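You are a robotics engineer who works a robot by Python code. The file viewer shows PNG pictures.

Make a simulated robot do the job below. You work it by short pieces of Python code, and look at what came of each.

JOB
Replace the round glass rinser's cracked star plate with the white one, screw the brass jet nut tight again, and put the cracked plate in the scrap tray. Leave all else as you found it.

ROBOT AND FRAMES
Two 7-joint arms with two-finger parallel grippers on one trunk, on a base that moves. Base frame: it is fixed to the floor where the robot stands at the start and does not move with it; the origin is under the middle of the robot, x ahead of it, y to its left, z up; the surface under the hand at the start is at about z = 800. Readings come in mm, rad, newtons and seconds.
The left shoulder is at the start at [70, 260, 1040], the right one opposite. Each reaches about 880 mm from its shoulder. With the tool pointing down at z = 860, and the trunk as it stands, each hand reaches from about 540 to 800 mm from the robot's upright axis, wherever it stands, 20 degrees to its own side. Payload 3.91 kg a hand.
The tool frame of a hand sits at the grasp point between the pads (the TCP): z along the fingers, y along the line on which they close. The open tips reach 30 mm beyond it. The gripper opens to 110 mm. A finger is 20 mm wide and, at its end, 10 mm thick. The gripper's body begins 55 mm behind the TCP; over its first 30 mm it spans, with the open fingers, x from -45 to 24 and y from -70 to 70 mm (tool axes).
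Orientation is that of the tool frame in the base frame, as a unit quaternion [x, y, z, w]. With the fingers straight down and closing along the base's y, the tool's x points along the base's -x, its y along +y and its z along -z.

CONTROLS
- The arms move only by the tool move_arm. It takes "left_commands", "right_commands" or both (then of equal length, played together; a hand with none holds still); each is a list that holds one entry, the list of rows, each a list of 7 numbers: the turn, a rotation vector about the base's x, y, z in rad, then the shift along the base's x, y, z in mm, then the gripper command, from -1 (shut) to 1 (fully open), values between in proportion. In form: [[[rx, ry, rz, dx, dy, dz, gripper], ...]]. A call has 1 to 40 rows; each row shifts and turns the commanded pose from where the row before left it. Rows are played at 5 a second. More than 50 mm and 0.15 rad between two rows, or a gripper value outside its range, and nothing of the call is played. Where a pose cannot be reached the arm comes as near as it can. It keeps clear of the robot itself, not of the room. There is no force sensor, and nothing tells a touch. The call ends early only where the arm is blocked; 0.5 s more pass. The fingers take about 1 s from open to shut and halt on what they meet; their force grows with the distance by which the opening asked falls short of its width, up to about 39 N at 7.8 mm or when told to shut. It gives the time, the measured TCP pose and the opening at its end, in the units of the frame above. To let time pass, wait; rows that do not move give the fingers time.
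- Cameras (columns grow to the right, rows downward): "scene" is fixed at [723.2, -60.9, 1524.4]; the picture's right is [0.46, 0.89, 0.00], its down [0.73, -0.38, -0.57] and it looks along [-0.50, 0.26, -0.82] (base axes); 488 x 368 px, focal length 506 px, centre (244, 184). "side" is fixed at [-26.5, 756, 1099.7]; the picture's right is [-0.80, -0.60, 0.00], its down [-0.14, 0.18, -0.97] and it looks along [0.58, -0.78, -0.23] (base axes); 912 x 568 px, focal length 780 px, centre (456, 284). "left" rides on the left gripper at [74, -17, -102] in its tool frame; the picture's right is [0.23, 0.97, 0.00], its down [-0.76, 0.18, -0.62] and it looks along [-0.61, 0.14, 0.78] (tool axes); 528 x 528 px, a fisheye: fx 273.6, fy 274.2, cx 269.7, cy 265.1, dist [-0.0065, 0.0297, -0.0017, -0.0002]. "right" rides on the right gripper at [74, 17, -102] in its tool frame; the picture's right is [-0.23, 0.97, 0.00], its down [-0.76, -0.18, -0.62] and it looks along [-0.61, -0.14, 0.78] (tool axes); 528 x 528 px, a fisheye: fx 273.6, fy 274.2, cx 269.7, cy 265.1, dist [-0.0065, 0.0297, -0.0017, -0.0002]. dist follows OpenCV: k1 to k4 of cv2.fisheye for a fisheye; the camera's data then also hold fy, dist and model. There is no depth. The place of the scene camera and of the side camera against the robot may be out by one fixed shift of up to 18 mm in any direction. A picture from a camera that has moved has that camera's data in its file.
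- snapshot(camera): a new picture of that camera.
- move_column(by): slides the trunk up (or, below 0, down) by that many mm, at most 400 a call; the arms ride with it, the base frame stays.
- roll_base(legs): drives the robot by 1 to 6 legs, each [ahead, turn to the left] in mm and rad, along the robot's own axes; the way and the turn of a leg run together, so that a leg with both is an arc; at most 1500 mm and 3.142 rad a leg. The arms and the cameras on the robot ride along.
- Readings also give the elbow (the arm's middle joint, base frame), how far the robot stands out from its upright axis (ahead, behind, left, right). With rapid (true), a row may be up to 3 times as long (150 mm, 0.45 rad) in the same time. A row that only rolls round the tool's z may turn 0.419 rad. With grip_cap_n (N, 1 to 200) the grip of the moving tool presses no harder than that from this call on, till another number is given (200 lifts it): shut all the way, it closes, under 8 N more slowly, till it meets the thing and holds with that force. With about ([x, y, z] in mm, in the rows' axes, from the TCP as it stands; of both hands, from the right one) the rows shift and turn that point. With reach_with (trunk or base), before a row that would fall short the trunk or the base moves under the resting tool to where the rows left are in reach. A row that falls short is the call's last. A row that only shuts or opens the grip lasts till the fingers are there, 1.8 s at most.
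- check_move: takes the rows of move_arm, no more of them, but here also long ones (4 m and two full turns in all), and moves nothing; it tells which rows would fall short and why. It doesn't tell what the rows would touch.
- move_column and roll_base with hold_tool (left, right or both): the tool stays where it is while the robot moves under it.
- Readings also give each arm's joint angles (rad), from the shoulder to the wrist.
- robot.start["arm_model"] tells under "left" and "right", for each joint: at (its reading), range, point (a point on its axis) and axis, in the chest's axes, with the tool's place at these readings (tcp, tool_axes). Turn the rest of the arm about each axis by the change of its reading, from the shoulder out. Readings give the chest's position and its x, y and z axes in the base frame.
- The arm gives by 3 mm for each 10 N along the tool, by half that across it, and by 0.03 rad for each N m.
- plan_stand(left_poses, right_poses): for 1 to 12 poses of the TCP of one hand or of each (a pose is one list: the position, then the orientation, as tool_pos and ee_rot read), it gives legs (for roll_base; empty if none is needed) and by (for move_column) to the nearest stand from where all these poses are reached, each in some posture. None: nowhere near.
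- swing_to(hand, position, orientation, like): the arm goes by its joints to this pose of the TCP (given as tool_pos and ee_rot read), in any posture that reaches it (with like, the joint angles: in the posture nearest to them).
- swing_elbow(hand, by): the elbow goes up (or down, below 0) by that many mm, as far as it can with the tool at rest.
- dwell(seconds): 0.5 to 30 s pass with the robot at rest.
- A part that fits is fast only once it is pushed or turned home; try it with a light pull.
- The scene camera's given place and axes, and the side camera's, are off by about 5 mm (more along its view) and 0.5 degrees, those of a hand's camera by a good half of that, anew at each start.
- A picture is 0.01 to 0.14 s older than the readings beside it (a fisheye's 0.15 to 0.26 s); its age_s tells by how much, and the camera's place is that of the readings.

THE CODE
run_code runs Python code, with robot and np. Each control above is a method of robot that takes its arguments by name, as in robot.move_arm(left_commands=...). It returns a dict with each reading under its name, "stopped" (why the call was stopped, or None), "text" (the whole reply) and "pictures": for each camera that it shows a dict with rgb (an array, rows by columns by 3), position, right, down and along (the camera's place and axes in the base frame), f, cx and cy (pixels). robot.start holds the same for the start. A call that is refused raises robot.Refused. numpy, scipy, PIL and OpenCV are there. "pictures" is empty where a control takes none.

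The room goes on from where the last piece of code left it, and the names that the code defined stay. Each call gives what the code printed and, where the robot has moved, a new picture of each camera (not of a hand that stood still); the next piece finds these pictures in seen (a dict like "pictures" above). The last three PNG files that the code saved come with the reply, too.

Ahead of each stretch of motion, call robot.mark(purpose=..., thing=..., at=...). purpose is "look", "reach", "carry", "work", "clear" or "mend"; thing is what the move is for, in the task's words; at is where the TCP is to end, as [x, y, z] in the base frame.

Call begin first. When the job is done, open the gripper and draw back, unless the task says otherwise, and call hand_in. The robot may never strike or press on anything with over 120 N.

Request:
begin()

```text
The code runs in /workdir/runs/start0.
clock: 0.0
left_tool_pos: [521.5, 302.3, 1039.9]
left_ee_rot: [0.0, 1.0, 0.0, 0.0]
left_gripper_width: 110.0
left_joint angles: [2.435, 0.517, -2.178, 1.602, -1.459, 0.721, 2.466]
left_elbow: [304.0, 427.7, 1290.5]
right_tool_pos: [379.3, -70.2, 1060.7]
right_ee_rot: [0.0, 1.0, 0.0, 0.0]
right_gripper_width: 109.8
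right_joint angles: [2.34, 0.23, -1.524, 1.958, -1.459, 0.775, -2.92]
right_elbow: [339.2, -316.8, 1299.2]
trunk travel left (down, up): [-550.0, 390.0]
robot x, y, heading: [-0.6, 0.5, -0.006]
stands out: [575.0, 284.0, 507.0, 375.0]
chest position: [0.0, -0.3, 1039.8]
chest axes: [[1.0, 0.0, -0.0002], [0.0, 1.0, -0.0001], [0.0002, 0.0001, 1.0]]
at 0 s; pictures: scene, right, left, side
```

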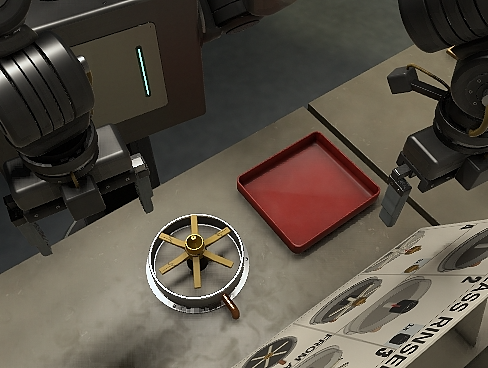

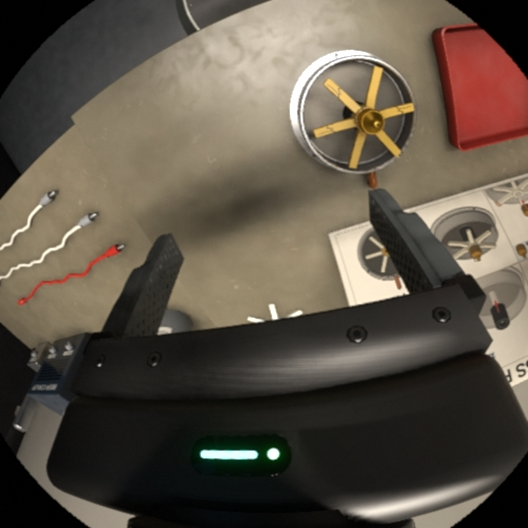

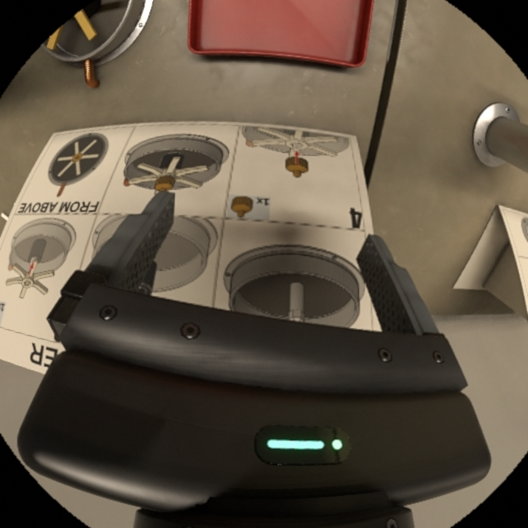

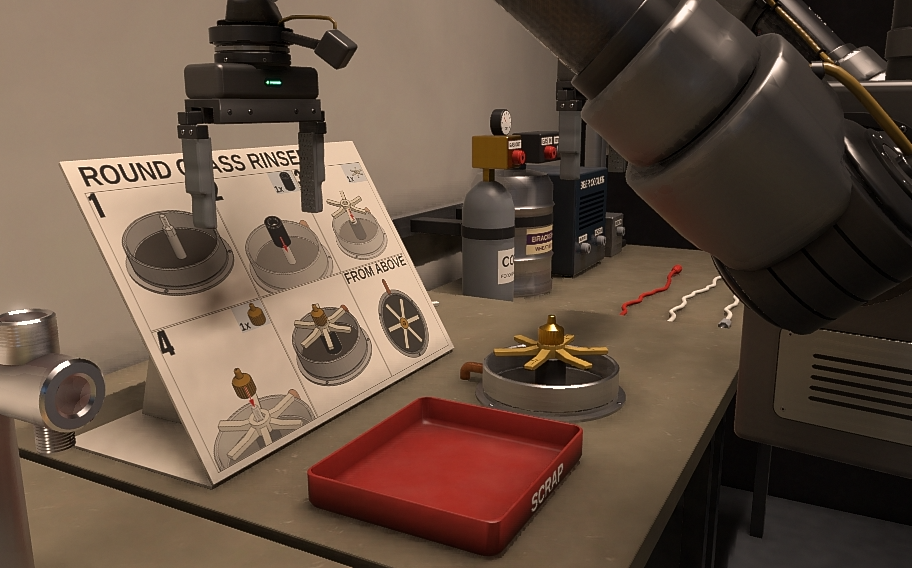

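```python
from PIL import Image
import cv2, json
S=robot.start
print(S.keys())
P=S['pictures']
for k,v in P.items():
    print(k,{a:(b if a!='rgb' else b.shape) for a,b in v.items()})
print(S['arm_model'])
def crop(img,box,sc,name):
    im=Image.fromarray(img).crop(box)
    im=im.resize((im.width*sc,im.height*sc),Image.LANCZOS); im.save(name)
crop(P['side']['rgb'],(50,130,470,500),3,'a.png')
crop(P['side']['rgb'],(440,290,650,430),6,'b.png')
crop(P['right']['rgb'],(270,30,440,200),6,'c.png')
```

```text
dict_keys(['stopped', 'text', 'clock', 'left_tool_pos', 'left_ee_rot', 'left_gripper_width', 'left_joint angles', 'left_elbow', 'right_tool_pos', 'right_ee_rot', 'right_gripper_width', 'right_joint angles', 'right_elbow', 'trunk travel left (down, up)', 'robot x, y, heading', 'stands out', 'chest position', 'chest axes', 'pictures', 'arm_model'])
scene {'position': array([ 723.2,  -60.9, 1524.4]), 'right': array([0.4632, 0.8862, 0.    ]), 'down': array([ 0.7292, -0.3812, -0.5683]), 'along': array([-0.5036,  0.2632, -0.8229]), 'f': 505.5, 'cx': 244.0, 'cy': 184.0, 'age_s': 0.056, 'rgb': (368, 488, 3)}
right {'position': array([ 306.4,  -52.6, 1164. ]), 'right': array([2.272e-01, 9.738e-01, 4.000e-04]), 'down': array([ 0.762 , -0.1781,  0.6226]), 'along': array([ 0.6064, -0.1411, -0.7825]), 'f': 273.6, 'cx': 269.7, 'cy': 265.1, 'fy': 274.2, 'dist': array([-0.0065,  0.0297, -0.0017, -0.0002]), 'model': 'fisheye', 'age_s': 0.206, 'rgb': (528, 528, 3)}
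left {'position': array([ 447.2,  283.7, 1144.8]), 'right': array([-0.2264,  0.974 , -0.0013]), 'down': array([0.7613, 0.1777, 0.6236]), 'along': array([ 0.6077,  0.1401, -0.7817]), 'f': 273.6, 'cx': 269.7, 'cy': 265.1, 'fy': 274.2, 'dist': array([-0.0065,  0.0297, -0.0017, -0.0002]), 'model': 'fisheye', 'age_s': 0.173, 'rgb': (528, 528, 3)}
side {'position': array([ -26.5,  756. , 1099.7]), 'right': array([-0.8027, -0.5964,  0.    ]), 'down': array([-0.1352,  0.1819, -0.974 ]), 'along': array([ 0.5809, -0.7818, -0.2266]), 'f': 780.3, 'cx': 456.0, 'cy': 284.0, 'age_s': 0.098, 'rgb': (568, 912, 3)}
{'left': {'at': [2.43561, 0.51574, -2.17782, 1.60274, -1.45997, 0.72012, 2.46598], 'range': [[-1.15192, 2.96706], [-0.40143, 2.56563], [-2.56563, 2.56563], [0.03491, 2.51327], [-1.46608, 1.46608], [-2.00713, 2.00713], [-3.00197, 3.00197]], 'point': [[69.8, 187.7, 0.1], [69.8, 260.1, 0.1], [133.9, 316.0, 75.3], [305.0, 424.5, 248.7], [480.6, 269.7, 249.9], [520.5, 301.7, 191.7], [520.6, 301.7, 136.7]], 'axis': [[0.0, -1.0, -0.0001], [-0.761, -0.0001, 0.6487], [-0.5643, -0.4932, -0.6621], [0.4426, 0.4963, -0.7469], [-0.5863, -0.47, -0.6597], [-0.6253, 0.7803, -0.0002], [-0.0004, -0.0001, 1.0]], 'slides': [False, False, False, False, False, False, False], 'tcp': [520.6, 301.7, 1.7], 'tool_axes': [[-1.0, 0.0, -0.0004], [0.0, 1.0, 0.0001], [0.0004, 0.0001, -1.0]]}, 'right': {'at': [2.34014, 0.22986, -1.52367, 1.95878, -1.45997, 0.7751, -2.91959], 'range': [[-1.15192, 2.96706], [-0.40143, 2.56563], [-2.56563, 2.56563], [0.03491, 2.51327], [-1.46608, 1.46608], [-2.00713, 2.00713], [-3.00197, 3.00197]], 'point': [[69.8, -187.9, 0.1], [69.8, -260.2, 0.1], [149.2, -286.1, 77.0], [338.5, -316.3, 262.4], [326.8, -82.5, 265.9], [379.7, -70.5, 210.5], [379.7, -70.5, 155.5]], 'axis': [[0.0, -1.0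, -0.0001], [0.6958, 0.0001, -0.7182], [0.6993, -0.2278, 0.6775], [-0.7028, -0.0459, 0.71], [0.6968, 0.157, 0.6999], [-0.2204, 0.9754, 0.0007], [0.0, 0.0007, -1.0]], 'slides': [False, False, False, False, False, False, False], 'tcp': [379.7, -70.4, 20.5], 'tool_axes': [[-1.0, -0.0003, 0.0], [-0.0003, 1.0, 0.0007], [0.0, 0.0007, -1.0]]}}
at 0 s; pictures: a.png, b.png, c.png
```

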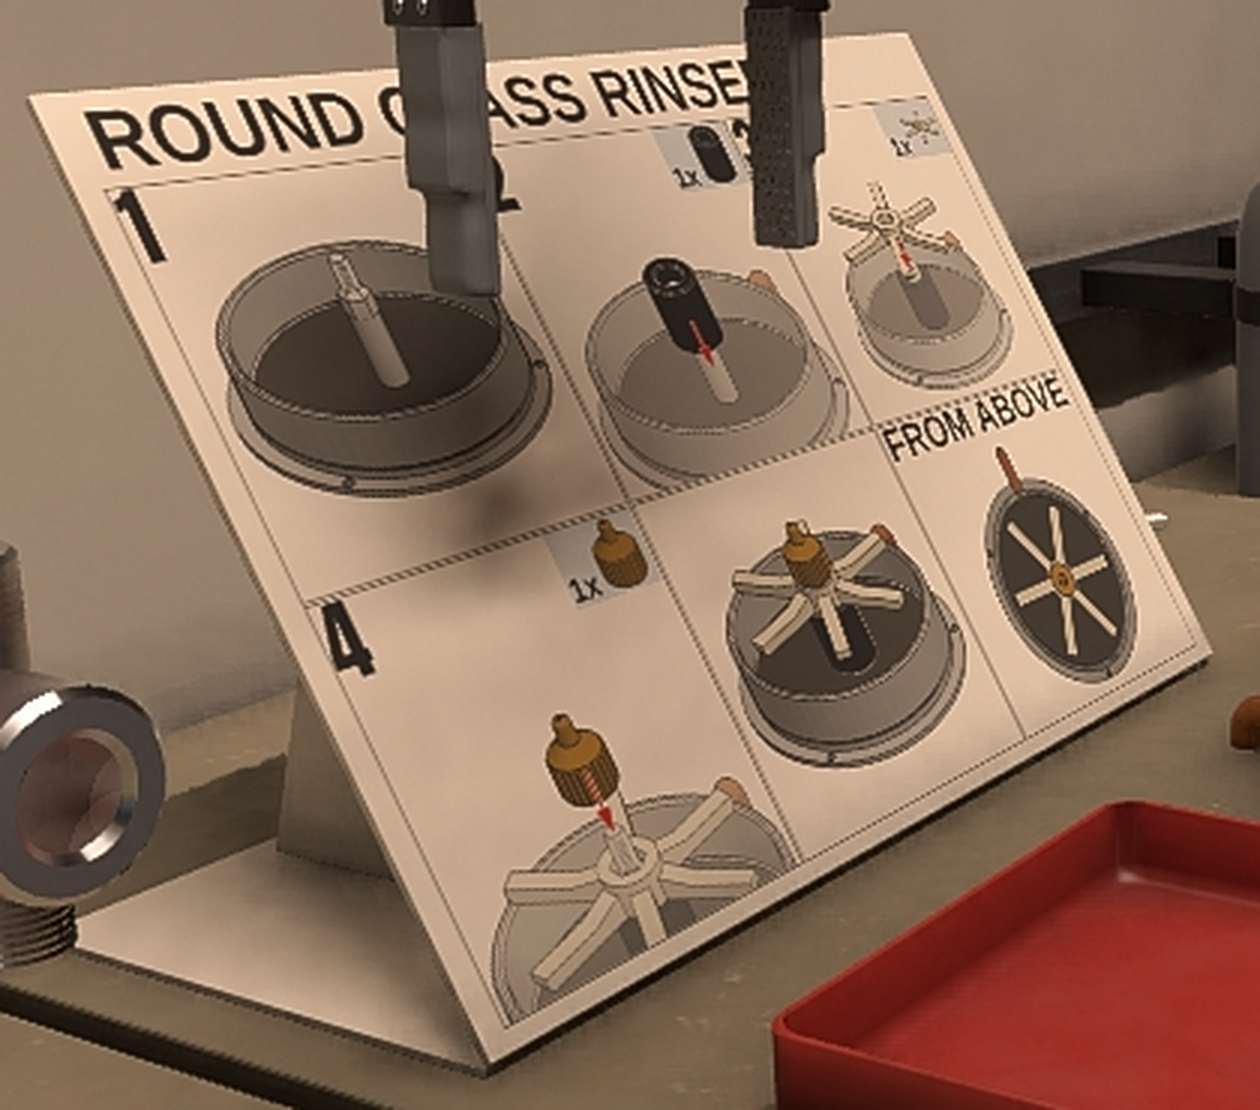

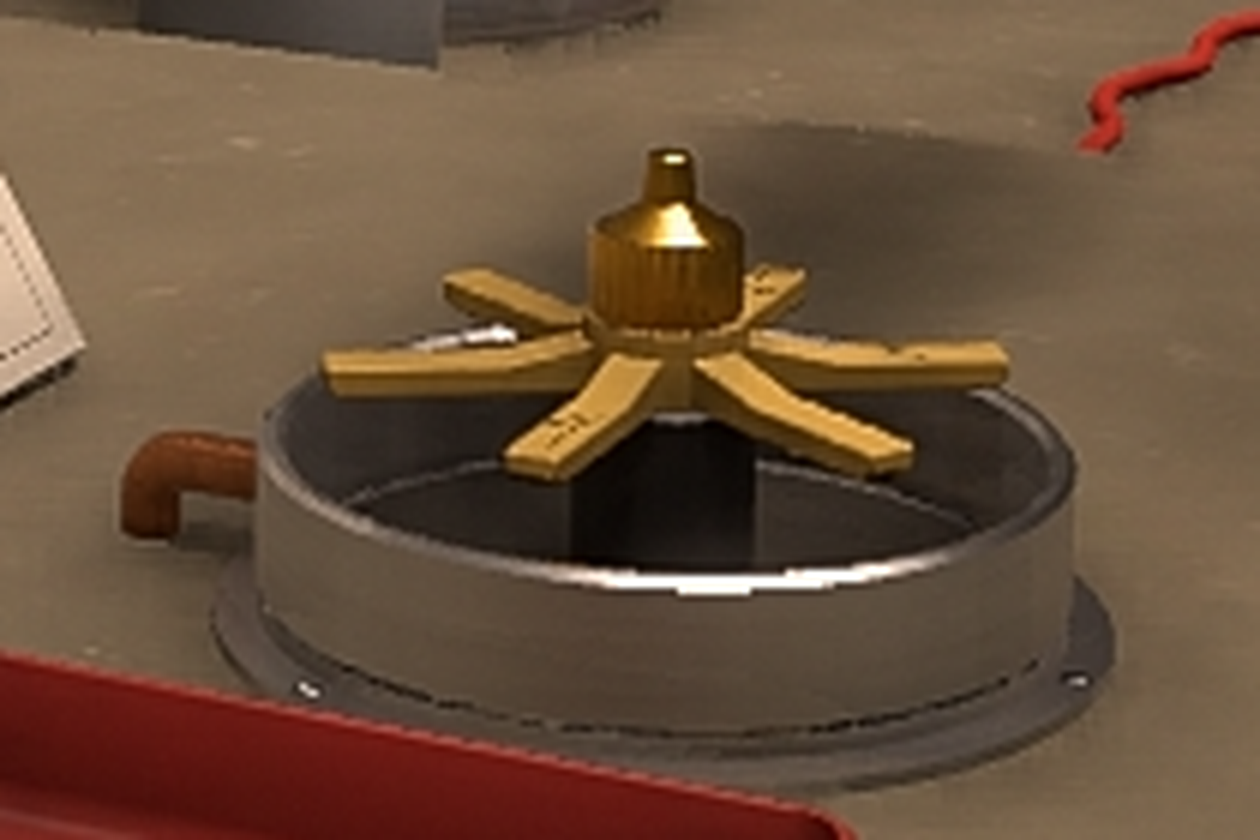

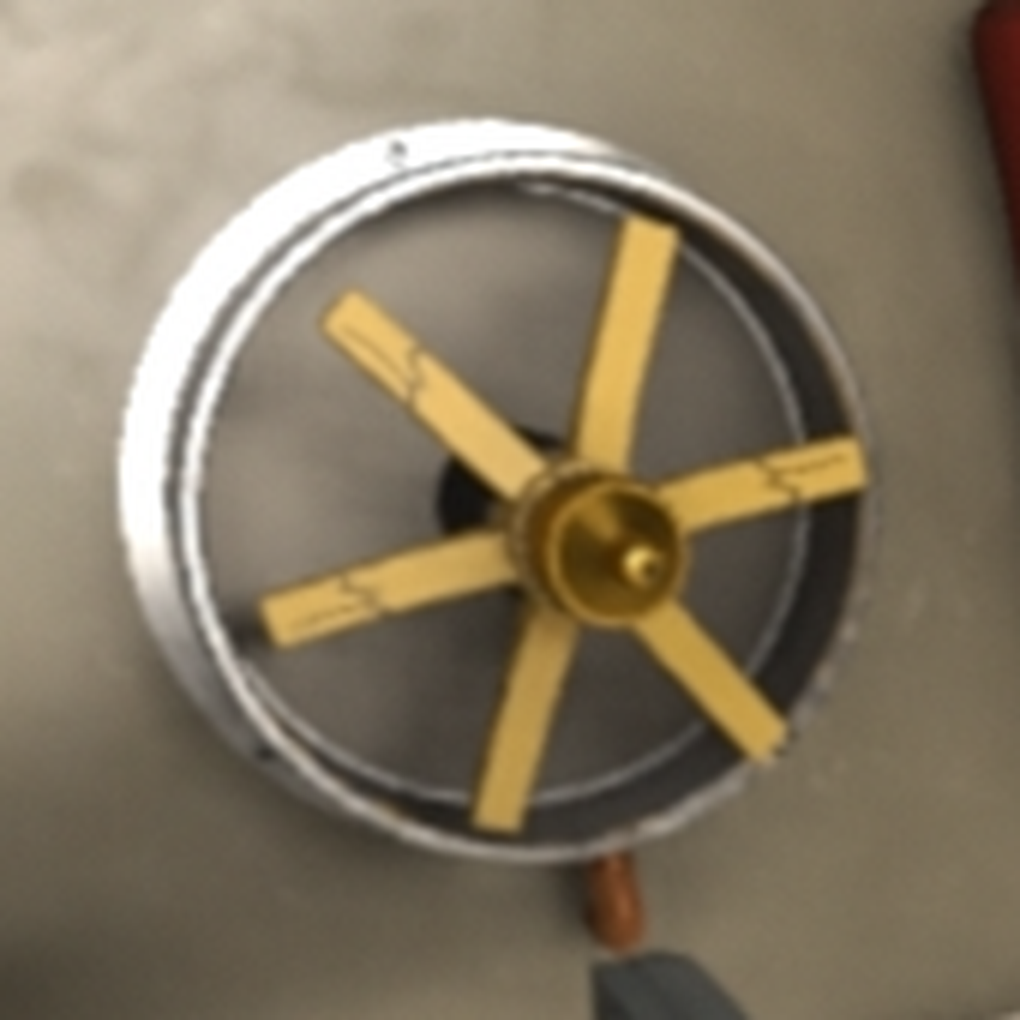

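```python
def ray(c,u,v):
    if c.get('model')=='fisheye':
        x=(u-c['cx'])/c['f']; y=(v-c['cy'])/c['fy']
        td=np.hypot(x,y); k=c['dist']; t=td
        for _ in range(20):
            t=td/(1+k[0]*t**2+k[1]*t**4+k[2]*t**6+k[3]*t**8)
        s=np.sin(t)/max(td,1e-12)
        d=np.array([x*s,y*s,np.cos(t)])
    else:
        d=np.array([(u-c['cx'])/c['f'],(v-c['cy'])/c['f'],1.0])
    w=d[0]*np.array(c['right'])+d[1]*np.array(c['down'])+d[2]*np.array(c['along'])
    return np.array(c['position'],float), w/np.linalg.norm(w)
def proj(c,p):
    p=np.atleast_2d(np.array(p,float))-np.array(c['position'])
    x=p@np.array(c['right']);y=p@np.array(c['down']);z=p@np.array(c['along'])
    if c.get('model')=='fisheye':
        r=np.hypot(x,y); t=np.arctan2(r,z); k=c['dist']
        td=t*(1+k[0]*t**2+k[1]*t**4+k[2]*t**6+k[3]*t**8)
        o=np.stack([c['cx']+c['f']*td*x/np.maximum(r,1e-9), c['cy']+c['fy']*td*y/np.maximum(r,1e-9)],1)
    else:
        o=np.stack([c['cx']+c['f']*x/z,c['cy']+c['f']*y/z],1)
    return o[0] if len(o)==1 else o
def onz(c,u,v,z):
    o,d=ray(c,u,v); return o+d*(z-o[2])/d[2]
def tri(obs):
    A=np.zeros((3,3));b=np.zeros(3);R=[]
    for c,u,v in obs:
        o,d=ray(c,u,v);M=np.eye(3)-np.outer(d,d);A+=M;b+=M@o;R.append((o,d))
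    p=np.linalg.solve(A,b)
    return p,[float(np.linalg.norm(np.cross(p-o,d))) for o,d in R]
np.set_printoptions(precision=2,suppress=True)
crop(P['scene']['rgb'],(130,190,270,330),7,'a.png')
crop(P['right']['rgb'],(130,180,528,380),4,'b.png')
crop(P['left']['rgb'],(0,0,400,380),3,'c.png')
# nut tip
print(tri([(P['side'],440+670/6-.5,290+152/6-.5),(P['right'],270+645/6-.5,30+567/6-.5)]))
print(onz(P['right'],275,320,810))
```

```text
(array([370.35,  49.46, 878.39]), [1.3235667984001722, 1.323566798400243])
[ 719.46 -137.92  810.  ]
at 0 s; pictures: a.png, b.png, c.png
```

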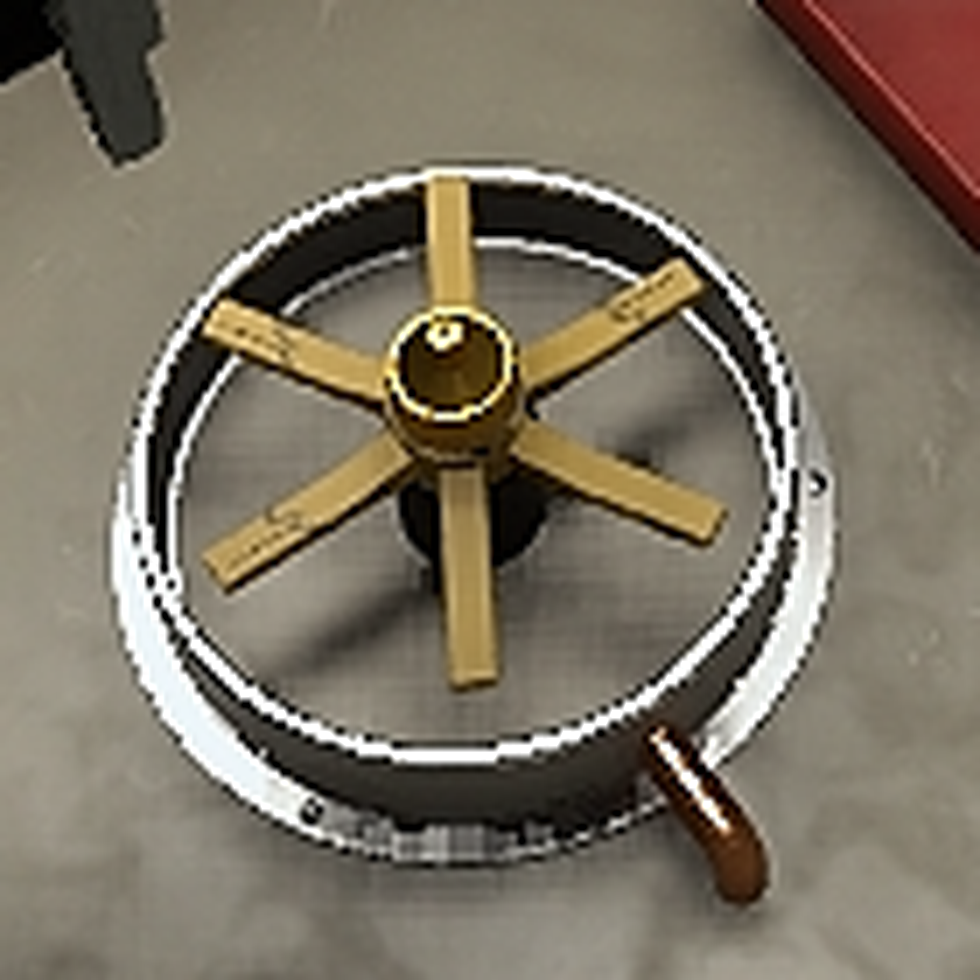

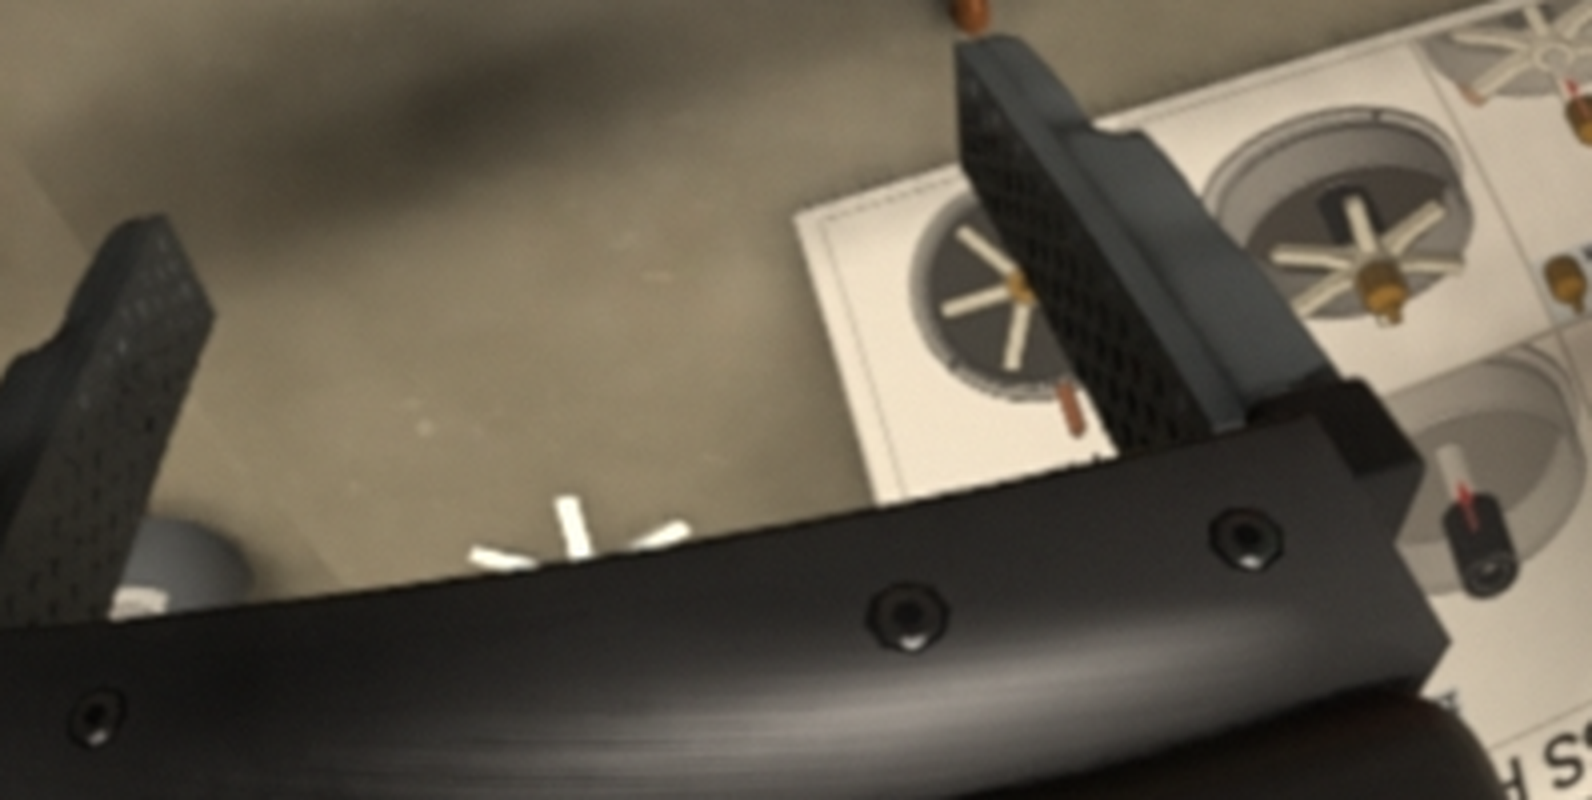

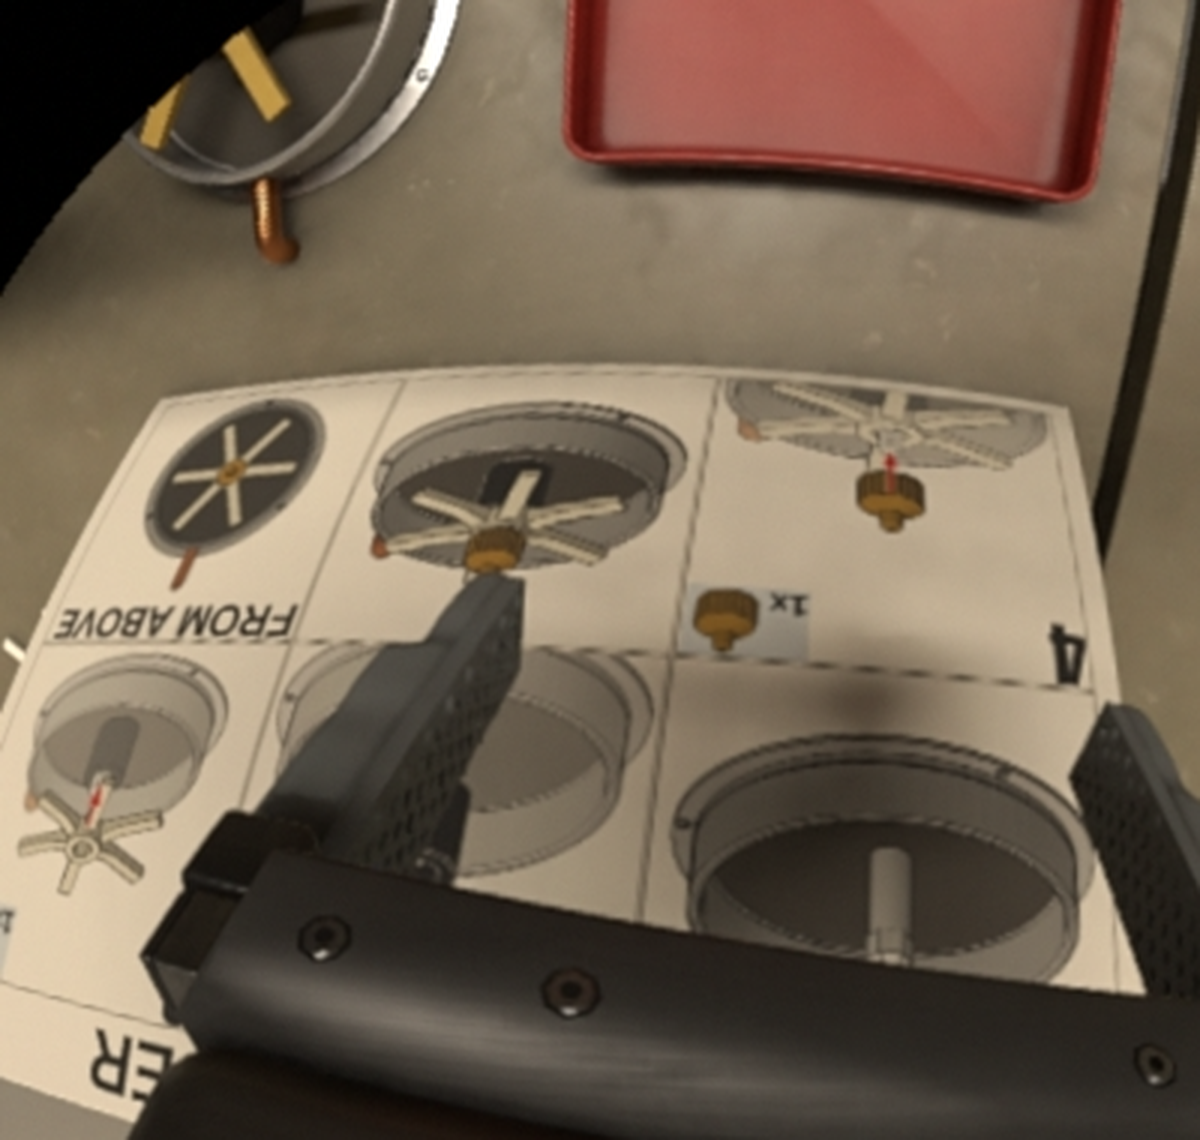

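```python
sd,sc,rc,lc=P['side'],P['scene'],P['right'],P['left']
fs=lambda x,y:(130+x/7-.5,190+y/7-.5)
fd=lambda x,y:(440+x/6-.5,290+y/6-.5)
fr=lambda x,y:(270+x/6-.5,30+y/6-.5)
print('tip',tri([(sd,*fd(670,152)),(rc,*fr(645,567)),(sc,*fs(445,332))]))
# arm tips (top, centre of the end)
arms={'-x':[fr(652,222),fs(690,272),fd(888,450)],
      '+y':[fr(862,462),fs(715,528),fd(535,458)],
      '+x+y':[fr(775,752),fs(473,683),fd(328,358)],
      '+x':[fr(497,828),fs(213,573),fd(462,272)],
      '-y':[fr(270,622),fs(212,313),fd(782,270)],
      '-x-y':[fr(338,305),fs(447,178),fd(1003,345)]}
for k,(a,b,c) in arms.items():
    print(k,onz(rc,*a,845),onz(sc,*b,845),onz(sd,*c,845))
print('pipe',onz(rc,*fr(615,930),815),onz(sc,*fs(742,870),815))
print('tray',[onz(sc,u,v,825) for u,v in [(236,180),(318,131),(381,192),(296,250)]])
print('tray side',[onz(sd,u,v,825) for u,v in [(305,470),(423,397),(584,425),(493,525)]])
print('counter edge',[onz(sc,u,v,800) for u,v in [(0,273),(150,193),(305,104),(415,45)]])
print('board bottom',onz(sd,212,485,800),onz(sd,454,350,800), onz(rc,329,233,800))
print('board top',tri([(sd,60,162),(lc,0,360)]))
```

```text
tip (array([372.69,  43.82, 876.5 ]), [2.09354546918123, 6.351808245297831, 6.513987318158404])
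-x [308.37  70.17 845.  ] [369.62  96.21 845.  ] [309.65  83.56 845.  ]
+y [358.68 110.13 845.  ] [427.18  73.29 845.  ] [354.66 122.04 845.  ]
+x+y [418.94  87.06 845.  ] [435.22  13.79 845.  ] [412.15  97.81 845.  ]
+x [427.45  23.86 845.  ] [387.88 -24.07 845.  ] [421.21  39.29 845.  ]
-y [376.89 -15.98 845.  ] [330.46  -0.87 845.  ] [373.66   2.34 845.  ]
-x-y [317.86   7.6  845.  ] [322.86  58.79 845.  ] [319.78  19.81 845.  ]
pipe [468.65  57.69 815.  ] [485.83  49.25 815.  ]
tray [array([281.63, 154.62, 825.  ]), array([253.85, 335.75, 825.  ]), array([415.05, 357.23, 825.  ]), array([441.96, 176.57, 825.  ])]
tray side [array([395.04, 382.95, 825.  ]), array([418.27, 210.39, 825.  ]), array([263.34, 178.24, 825.  ]), array([234.48, 363.35, 825.  ])]
counter edge [array([ 253.22, -242.73,  800.  ]), array([221.65,  18.77, 800.  ]), array([166.67, 364.54, 800.  ]), array([128.34, 664.77, 800.  ])]
board bottom [473.79 411.77 800.  ] [527.85  14.1  800.  ] [546.68 -11.95 800.  ]
board top (array([ 170.8 ,  601.59, 1161.91]), [92.45488513158183, 92.45488513158156])
at 0 s; pictures: none, as the robot has not moved
```

```python
from scipy.spatial.transform import Rotation as Rot
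from scipy.optimize import least_squares
AM=S['arm_model']
def fk(h,q,chest=np.array([0,0,1040.]),full=False):
    m=AM[h]; R=np.eye(3); t=np.zeros(3); pts=[]
    for i in range(7):
        a=np.array(m['axis'][i]);a/=np.linalg.norm(a);p=np.array(m['point'][i])
        pts.append(R@p+t+chest)
        Ri=Rot.from_rotvec(a*(q[i]-m['at'][i])).as_matrix()
        t=R@(p-Ri@p)+t; R=R@Ri
    pos=R@np.array(m['tcp'])+t+chest
    Rt=R@np.array(m['tool_axes']).T
    return (pos,Rt,np.array(pts)) if full else (pos,Rt)
def Rdown(yaw):  # yaw about base z from the start orientation
    return Rot.from_rotvec([0,0,yaw]).as_matrix()@np.diag([-1,1,-1.])
def qd(yaw): return Rot.from_matrix(Rdown(yaw)).as_quat().tolist()
def ik(h,pos,R,q0,chest=np.array([0,0,1040.]),w=0.5):
    rg=np.array(AM[h]['range']); q0=np.clip(q0,rg[:,0]+.011,rg[:,1]-.011)
    def f(q):
        p,Rt=fk(h,q,chest)
        return np.r_[p-pos,300*Rot.from_matrix(Rt@R.T).as_rotvec(),w*(q-q0)]
    r=least_squares(f,q0,bounds=(rg[:,0]+.005,rg[:,1]-.005))
    return r.x,np.linalg.norm(r.fun[:6])
qL=np.array(S['left_joint angles']);qR=np.array(S['right_joint angles'])
for h,q in (('left',qL),('right',qR)):
    for name,p in (('nut',[368,47,875]),('tray',[340,260,850]),('white',[720,-140,830])):
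        for dz in (0,-100,-200):
            qq,e=ik(h,np.array(p,float),Rdown(0),q,np.array([0,0,1040.+dz]))
            print(h,name,dz,qq,round(e,1),fk(h,qq,np.array([0,0,1040.+dz]),True)[2][3])
print(robot.check_move(right_commands=[[[0,0,0,-11,117,-185,1]]])['text'])
print(robot.check_move(left_commands=[[[0,0,0,-153,-255,0,1],[0,0,0,0,0,-165,1]]])['text'])
```

```text
left nut 0 [ 1.9   0.14 -1.67  1.78 -1.46  0.47  3.  ] 110.6 [ 429.73  283.54 1158.61]
left nut -100 [ 2.23  0.09 -1.73  1.72 -1.46  0.77  3.  ] 93.7 [ 372.36  264.03 1169.42]
left nut -200 [ 2.51  0.07 -1.77  1.66 -1.46  0.99  3.  ] 55.7 [ 298.72  257.39 1142.99]
left tray 0 [ 2.44  0.67 -2.56  2.46 -0.79  0.2   3.  ] 52.3 [ 289.11  480.87 1257.61]
left tray -100 [ 2.77  0.61 -2.56  2.4  -0.81  0.58  3.  ] 48.4 [ 210.34  462.33 1229.07]
left tray -200 [ 2.6   0.73 -1.83  2.25 -1.46  0.88  3.  ] 23.0 [ 233.64  490.   1093.98]
left white 0 [ 1.84 -0.4  -2.47  0.65 -0.72  0.86  3.  ] 99.3 [ 405.89   96.2  1105.86]
left white -100 [ 1.99 -0.4  -2.48  0.64 -0.74  1.01  3.  ] 103.1 [ 391.55   96.35 1057.62]
left white -200 [ 2.13 -0.4  -2.52  0.6  -0.73  1.19  3.  ] 115.0 [ 373.11   97.27 1000.21]
right nut 0 [ 1.99 -0.12 -1.66  1.94 -1.28  0.34 -2.63] 0.0 [ 410.39 -184.58 1189.87]
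right nut -100 [ 2.19 -0.08 -1.55  1.85 -1.34  0.58 -2.71] 0.0 [ 375.19 -198.78 1157.16]
right nut -200 [ 2.4  -0.08 -1.54  1.65 -1.43  0.82 -2.91] 0.0 [ 322.38 -199.84 1117.07]
right tray 0 [ 1.9  -0.4  -1.63  1.55 -1.2   0.28 -2.7 ] 84.2 [ 389.35  -85.57 1147.53]
right tray -100 [ 2.29 -0.4  -1.69  1.52 -0.97  0.62 -2.58] 73.5 [ 326.21  -85.75 1159.12]
right tray -200 [ 2.61 -0.4  -1.82  1.41 -0.68  0.96 -2.47] 64.6 [ 246.67  -86.45 1127.63]
right white 0 [ 2.06 -0.02 -2.56  1.29 -0.57  0.59 -3.  ] 114.4 [ 416.31 -236.48 1193.45]
right white -100 [ 2.21 -0.   -2.56  1.27 -0.55  0.76 -3.  ] 115.9 [ 389.06 -241.56 1144.74]
right white -200 [ 2.33  0.01 -2.56  1.21 -0.51  0.94 -3.  ] 124.9 [ 361.06 -246.26 1083.26]
every row is in reach
left hand would fall short: row 1, 2 (row 1: joint 5, 7 at its end (1 is at the shoulder); short by 148.0 mm and 0.0 rad; another posture of the arm reaches the last pose; with reach_with the robot looks for a place from which the rows are in reach)
at 0 s; pictures: scene, side
```

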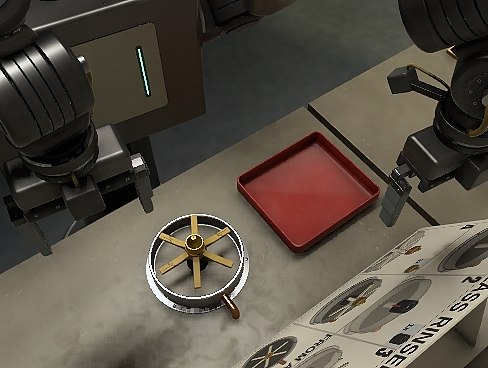

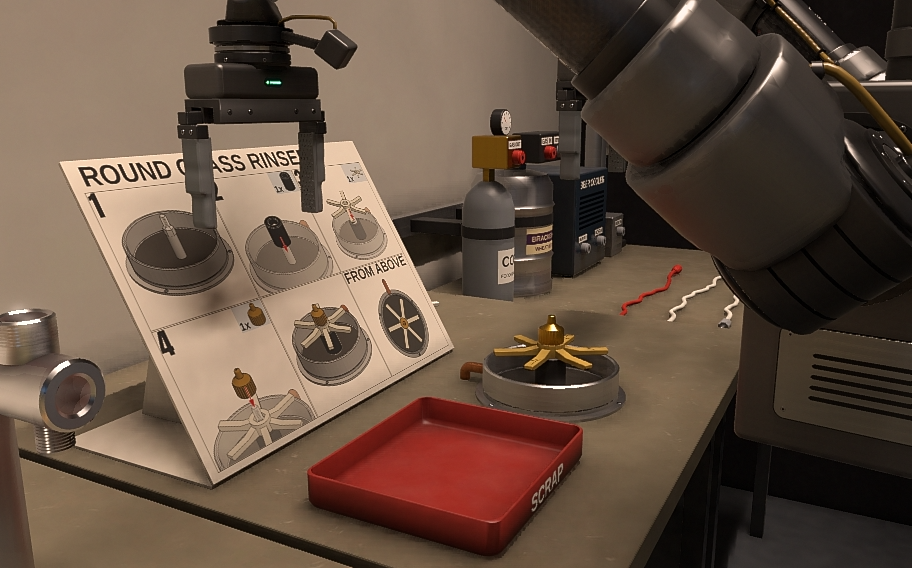

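```python
def ik6(h,pos,q0,chest=np.array([0,0,1040.]),w=0.5,zdir=np.array([0,0,-1.])):
    rg=np.array(AM[h]['range'])[:6]; q0=np.clip(q0[:6],rg[:,0]+.011,rg[:,1]-.011)
    def f(q):
        p,Rt=fk(h,np.r_[q,0],chest)
        return np.r_[p-pos,300*(Rt[:,2]-zdir),w*(q-q0)]
    r=least_squares(f,q0,bounds=(rg[:,0]+.005,rg[:,1]-.005))
    p,Rt,pts=fk(h,np.r_[r.x,0],chest,True)
    yaw0=np.arctan2(-Rt[1,0],-Rt[0,0])
    return r.x,np.linalg.norm(r.fun[:6]),yaw0,pts[3]
for h,q in (('left',qL),('right',qR)):
    for name,p in (('nut',[368,47,885]),('nutup',[368,47,960]),('tray',[340,255,850]),('tray2',[340,215,850]),('white',[720,-140,830])):
        for dz in (100,0,-100,-200):
            qq,e,y0,el=ik6(h,np.array(p,float),q,np.array([0,0,1040.+dz]))
            print(h,name,dz,qq,round(e,1),'yaw at q7=0:',round(y0,2),el)
```

```text
left nut 100 [ 1.93  0.04 -1.96  2.19 -1.06  0.09] 0.0 yaw at q7=0: 2.61 [ 429.11  246.06 1261.95]
left nut 0 [ 2.16  0.1  -1.84  2.2  -1.06  0.35] 0.0 yaw at q7=0: 2.6 [ 390.62  269.79 1242.9 ]
left nut -100 [ 2.36  0.16 -1.74  2.11 -1.1   0.64] 0.0 yaw at q7=0: 2.68 [ 340.88  291.66 1204.04]
left nut -200 [ 2.53  0.17 -1.71  1.91 -1.22  0.9 ] 0.0 yaw at q7=0: 2.87 [ 289.2   295.05 1147.99]
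left nutup 100 [ 2.1   0.09 -1.87  2.21 -1.06  0.28] 0.0 yaw at q7=0: 2.6 [ 401.8   263.45 1324.25]
left nutup 0 [ 2.31  0.15 -1.76  2.14 -1.08  0.57] 0.0 yaw at q7=0: 2.65 [ 353.68  287.25 1290.75]
left nutup -100 [ 2.49  0.18 -1.71  1.97 -1.18  0.84] 0.0 yaw at q7=0: 2.81 [ 302.31  296.9  1237.98]
left nutup -200 [ 2.67  0.11 -1.76  1.67 -1.41  1.08] 0.0 yaw at q7=0: -3.12 [ 245.85  272.86 1176.24]
left tray 100 [ 1.94  0.58 -2.27  2.51 -1.03 -0.19] 0.0 yaw at q7=0: 2.95 [ 383.81  448.68 1240.01]
left tray 0 [ 2.45  0.45 -2.56  2.51 -0.69  0.15] 12.0 yaw at q7=0: 3.0 [ 312.76  409.77 1290.53]
left tray -100 [ 2.58  0.67 -2.15  2.51 -1.02  0.53] 0.0 yaw at q7=0: 2.95 [ 252.29  473.46 1195.68]
left tray -200 [ 2.67  0.7  -1.92  2.33 -1.28  0.87] 0.0 yaw at q7=0: 3.1 [ 218.04  481.84 1110.29]
left tray2 100 [ 1.85  0.48 -2.12  2.5  -1.12 -0.16] 0.0 yaw at q7=0: 2.8 [ 407.92  412.13 1221.98]
left tray2 0 [ 2.46  0.28 -2.56  2.51 -0.55  0.12] 7.9 yaw at q7=0: 2.87 [ 322.59  347.73 1309.48]
left tray2 -100 [ 2.43  0.6  -1.92  2.5  -1.09  0.54] 0.0 yaw at q7=0: 2.81 [ 292.79  449.52 1182.06]
left tray2 -200 [ 2.63  0.61 -1.86  2.32 -1.21  0.86] 0.0 yaw at q7=0: 2.97 [ 237.29  452.77 1121.12]
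left white 100 [ 1.68 -0.4  -2.56  0.64 -0.58  0.76] 103.2 yaw at q7=0: -3.07 [ 413.08   98.27 1150.85]
left white 0 [ 1.86 -0.4  -2.56  0.69 -0.56  0.91] 97.6 yaw at q7=0: -3.14 [ 405.64   98.26 1111.96]
left white -100 [ 2.02 -0.4  -2.56  0.69 -0.54  1.05] 99.5 yaw at q7=0: 3.1 [ 389.89   98.26 1064.57]
left white -200 [ 2.15 -0.4  -2.56  0.65 -0.52  1.2 ] 109.6 yaw at q7=0: 3.06 [ 369.93   98.25 1007.05]
right nut 100 [ 1.83 -0.16 -1.81  1.92 -1.22  0.14] 0.0 yaw at q7=0: -2.63 [ 428.   -168.91 1226.75]
right nut 0 [ 2.03 -0.12 -1.66  1.93 -1.27  0.37] 0.0 yaw at q7=0: -2.63 [ 405.51 -186.   1201.17]
right nut -100 [ 2.22 -0.08 -1.56  1.84 -1.33  0.61] 0.0 yaw at q7=0: -2.72 [ 368.65 -199.99 1166.4 ]
right nut -200 [ 2.42 -0.08 -1.54  1.62 -1.45  0.84] 0.0 yaw at q7=0: -2.94 [ 316.02 -198.51 1122.45]
right nutup 100 [ 1.98 -0.13 -1.7   1.94 -1.25  0.31] 0.0 yaw at q7=0: -2.62 [ 412.53 -181.64 1283.32]
right nutup 0 [ 2.17 -0.08 -1.58  1.87 -1.31  0.55] 0.0 yaw at q7=0: -2.68 [ 379.18 -197.38 1251.02]
right nutup -100 [ 2.37 -0.07 -1.54  1.69 -1.41  0.78] 0.0 yaw at q7=0: -2.87 [ 331.06 -201.27 1209.21]
right nutup -200 [ 2.67 -0.15 -1.75  1.39 -1.46  1.13] 0.0 yaw at q7=0: 3.06 [ 244.27 -174.75 1166.3 ]
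right tray 100 [ 1.5  -0.4  -1.59  1.47 -1.38 -0.08] 84.9 yaw at q7=0: -2.86 [ 405.96  -85.51 1115.02]
right tray 0 [ 1.9  -0.4  -1.63  1.55 -1.21  0.28] 80.4 yaw at q7=0: -2.7 [ 389.24  -85.57 1147.85]
right tray -100 [ 2.29 -0.4  -1.69  1.52 -0.98  0.62] 69.6 yaw at q7=0: -2.59 [ 325.98  -85.75 1159.39]
right tray -200 [ 2.62 -0.4  -1.83  1.41 -0.69  0.97] 60.8 yaw at q7=0: -2.48 [ 246.04  -86.46 1128.03]
right tray2 100 [ 1.51 -0.4  -1.59  1.5  -1.45 -0.07] 55.5 yaw at q7=0: -2.83 [ 406.18  -85.51 1118.13]
right tray2 0 [ 1.91 -0.4  -1.63  1.58 -1.26  0.29] 50.6 yaw at q7=0: -2.68 [ 388.5   -85.56 1150.02]
right tray2 -100 [ 2.3  -0.4  -1.7   1.54 -1.04  0.64] 39.5 yaw at q7=0: -2.6 [ 324.43  -85.75 1161.19]
right tray2 -200 [ 2.64 -0.4  -1.85  1.43 -0.72  1.01] 31.1 yaw at q7=0: -2.51 [ 240.9   -86.64 1131.22]
right white 100 [ 1.59 -0.17 -2.56  0.43 -0.99  0.87] 14.7 yaw at q7=0: 2.45 [ 440.68 -180.94 1122.29]
right white 0 [ 1.78 -0.16 -2.56  0.51 -1.09  0.96] 14.2 yaw at q7=0: 2.4 [ 438.13 -183.31 1090.87]
right white -100 [ 1.96 -0.15 -2.56  0.59 -1.16  1.05] 26.2 yaw at q7=0: 2.37 [ 423.75 -188.27 1057.13]
right white -200 [ 2.13 -0.13 -2.56  0.66 -1.2   1.12] 49.7 yaw at q7=0: 2.36 [ 399.47 -195.04 1016.8 ]
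at 0 s; pictures: none, as the robot has not moved
```

```python
rng=np.random.default_rng(0)
def multi(h,p,dz=0,n=40):
    rg=np.array(AM[h]['range']); out=[]
    for i in range(n):
        q0=rng.uniform(rg[:,0],rg[:,1])
        qq,e,y0,el=ik6(h,np.array(p,float),q0,np.array([0,0,1040.+dz]),w=0.05)
        if e<1: out.append((qq,y0,el))
    out.sort(key=lambda a:a[0][2])
    return out
for o in multi('right',[720,-140,832]): print(o[0],round(o[1],2),o[2])
def txt(r): 
    print(r['text'].split('\n')[0][:600])
txt(robot.check_move(right_commands=[[[0,0,0,340,-70,-100,1],[0,0,0,0,0,-128,1]]]))
txt(robot.check_move(right_commands=[[[0,0,1.0,340,-70,-100,1],[0,0,0,0,0,-128,1]]]))
txt(robot.check_move(right_commands=[[[0,0,-1.0,340,-70,-100,1],[0,0,0,0,0,-128,1]]]))
print(robot.plan_stand(right_poses=[[368,47,875]+qd(0),[720,-140,832]+qd(0),[340,255,850]+qd(0)])['text'])
print(robot.plan_stand(right_poses=[[368,47,875]+qd(0),[720,-140,832]+qd(0)],left_poses=[[368,47,875]+qd(0),[340,255,850]+qd(0)])['text'])
```

```text
[ 1.19 -0.17 -0.11  0.77  0.11 -1.97] 0.09 [ 427.51 -193.59  931.64]
[ 1.49 -0.27 -0.07  0.11  0.94 -1.63] -0.66 [ 434.77 -155.54 1040.8 ]
[ 1.53 -0.09 -0.01  0.04 -0.92 -1.56] 1.01 [ 447.68 -226.21 1054.44]
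[ 1.52 -0.28 -0.01  0.04  0.92 -1.56] -0.64 [ 434.87 -156.88 1054.43]
[ 1.52 -0.28 -0.01  0.04  0.92 -1.56] -0.64 [ 434.87 -156.88 1054.43]
[ 1.23 -0.17  0.12  0.7  -0.47 -1.96] 0.56 [ 431.45 -198.    942.66]
[ 1.39 -0.11  0.17  0.32 -0.93 -1.8 ] 1.0 [ 445.67 -222.22 1002.26]
[ 1.25 -0.17  0.17  0.63 -0.62 -1.95] 0.69 [ 434.57 -201.73  952.47]
right hand would fall short: row 1, 2 (row 1: joint 3, 7 at its end (1 is at the shoulder); short by 213.0 mm and 0.0 rad; another posture of the arm reaches the last pose; with reach_with the robot looks for a place from which the rows are in reach)
right hand would fall short: row 1, 2 (row 1: joint 3, 7 at its end (1 is at the shoulder); short by 287.0 mm and 0.803 rad; another posture of the arm reaches the last pose; with reach_with the robot looks for a place from which the rows are in reach)
right hand would fall short: row 1, 2 (row 1: joint 3, 7 at its end (1 is at the shoulder); short by 57.0 mm and 0.157 rad; another posture of the arm reaches the last pose; with reach_with the robot looks for a place from which the rows are in reach)
legs: [[0.0, 0.524]]
by: 0.0
legs: [[0.0, 0.524]]
by: 200.0
at 0 s; pictures: scene, side
```

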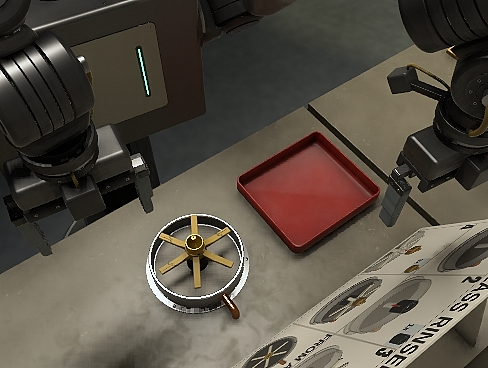

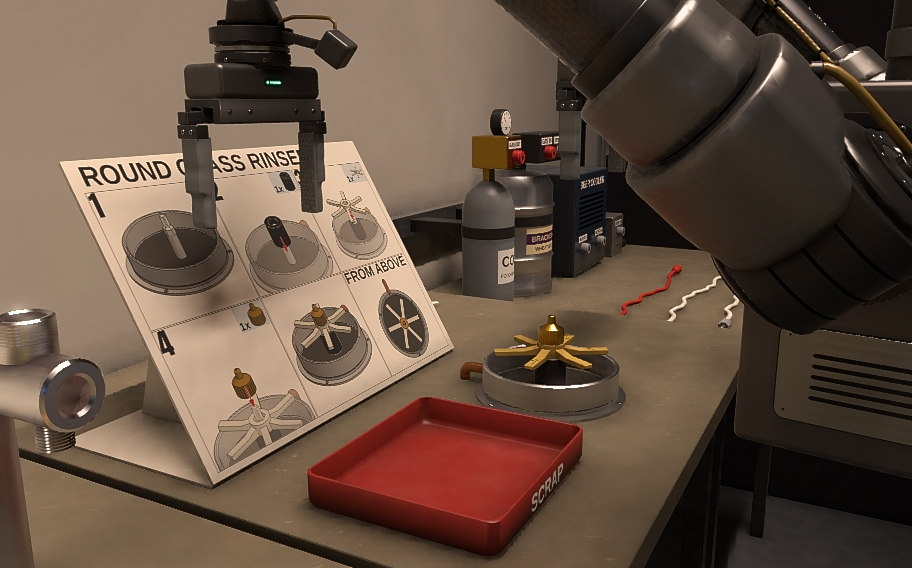

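```python
g=lambda x,y:(130+x/4-.5,180+y/4-.5)
for z in (805,810):
    T=np.array([onz(rc,*g(*p),z) for p in [(472,552),(567,495),(688,526)]])
    print(T, 'centre',T[0]+T[2]-T[1], np.linalg.norm(T[0]-T[1]),np.linalg.norm(T[2]-T[1]))
print('white in side',onz(sd,438,302,805),'left',onz(lc,3,215,805))
# rectified top view from right cam
def topview(c,x0,x1,y0,y1,z,res=1.0,name=None):
    xs=np.arange(x1,x0,-res);ys=np.arange(y1,y0,-res)
    X,Y=np.meshgrid(xs,ys,indexing='ij')
    uv=proj(c,np.stack([X.ravel(),Y.ravel(),np.full(X.size,z)],1)).reshape(*X.shape,2).astype(np.float32)
    im=cv2.remap(c['rgb'],uv[...,0],uv[...,1],cv2.INTER_CUBIC)
    return im
def grid(im,x0,x1,y0,y1,res,step=100):
    im=im.copy()
    for x in range(int(np.ceil(x0/step)*step),int(x1)+1,step):
        r=int(round((x1-x)/res)); cv2.line(im,(0,r),(im.shape[1],r),(0,255,255),1); cv2.putText(im,str(x),(2,r-3),0,.45,(0,255,255),1)
    for y in range(int(np.ceil(y0/step)*step),int(y1)+1,step):
        c=int(round((y1-y)/res)); cv2.line(im,(c,0),(c,im.shape[0]),(0,255,255),1); cv2.putText(im,str(y),(c+2,12),0,.45,(0,255,255),1)
    return im
B=(100,900,-600,600)
Image.fromarray(grid(topview(rc,*B,800),*B,1)).save('a.png')
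Image.fromarray(grid(topview(lc,*B,800),*B,1)).save('b.png')
Image.fromarray(grid(topview(sc,*B,800),*B,1)).save('c.png')
```

```text
[[ 705.37 -191.38  805.  ]
 [ 675.27 -135.47  805.  ]
 [ 710.93  -82.59  805.  ]] centre [ 741.03 -138.51  805.  ] 63.50315857585304 63.77290434114658
[[ 699.82 -189.45  810.  ]
 [ 670.13 -134.31  810.  ]
 [ 705.29  -82.17  810.  ]] centre [ 734.98 -137.31  810.  ] 62.618713470339806 62.88470233082427
white in side [ 679.05 -147.79  805.  ] left [ 708.18 -187.34  805.  ]
at 0 s; pictures: a.png, b.png, c.png
```

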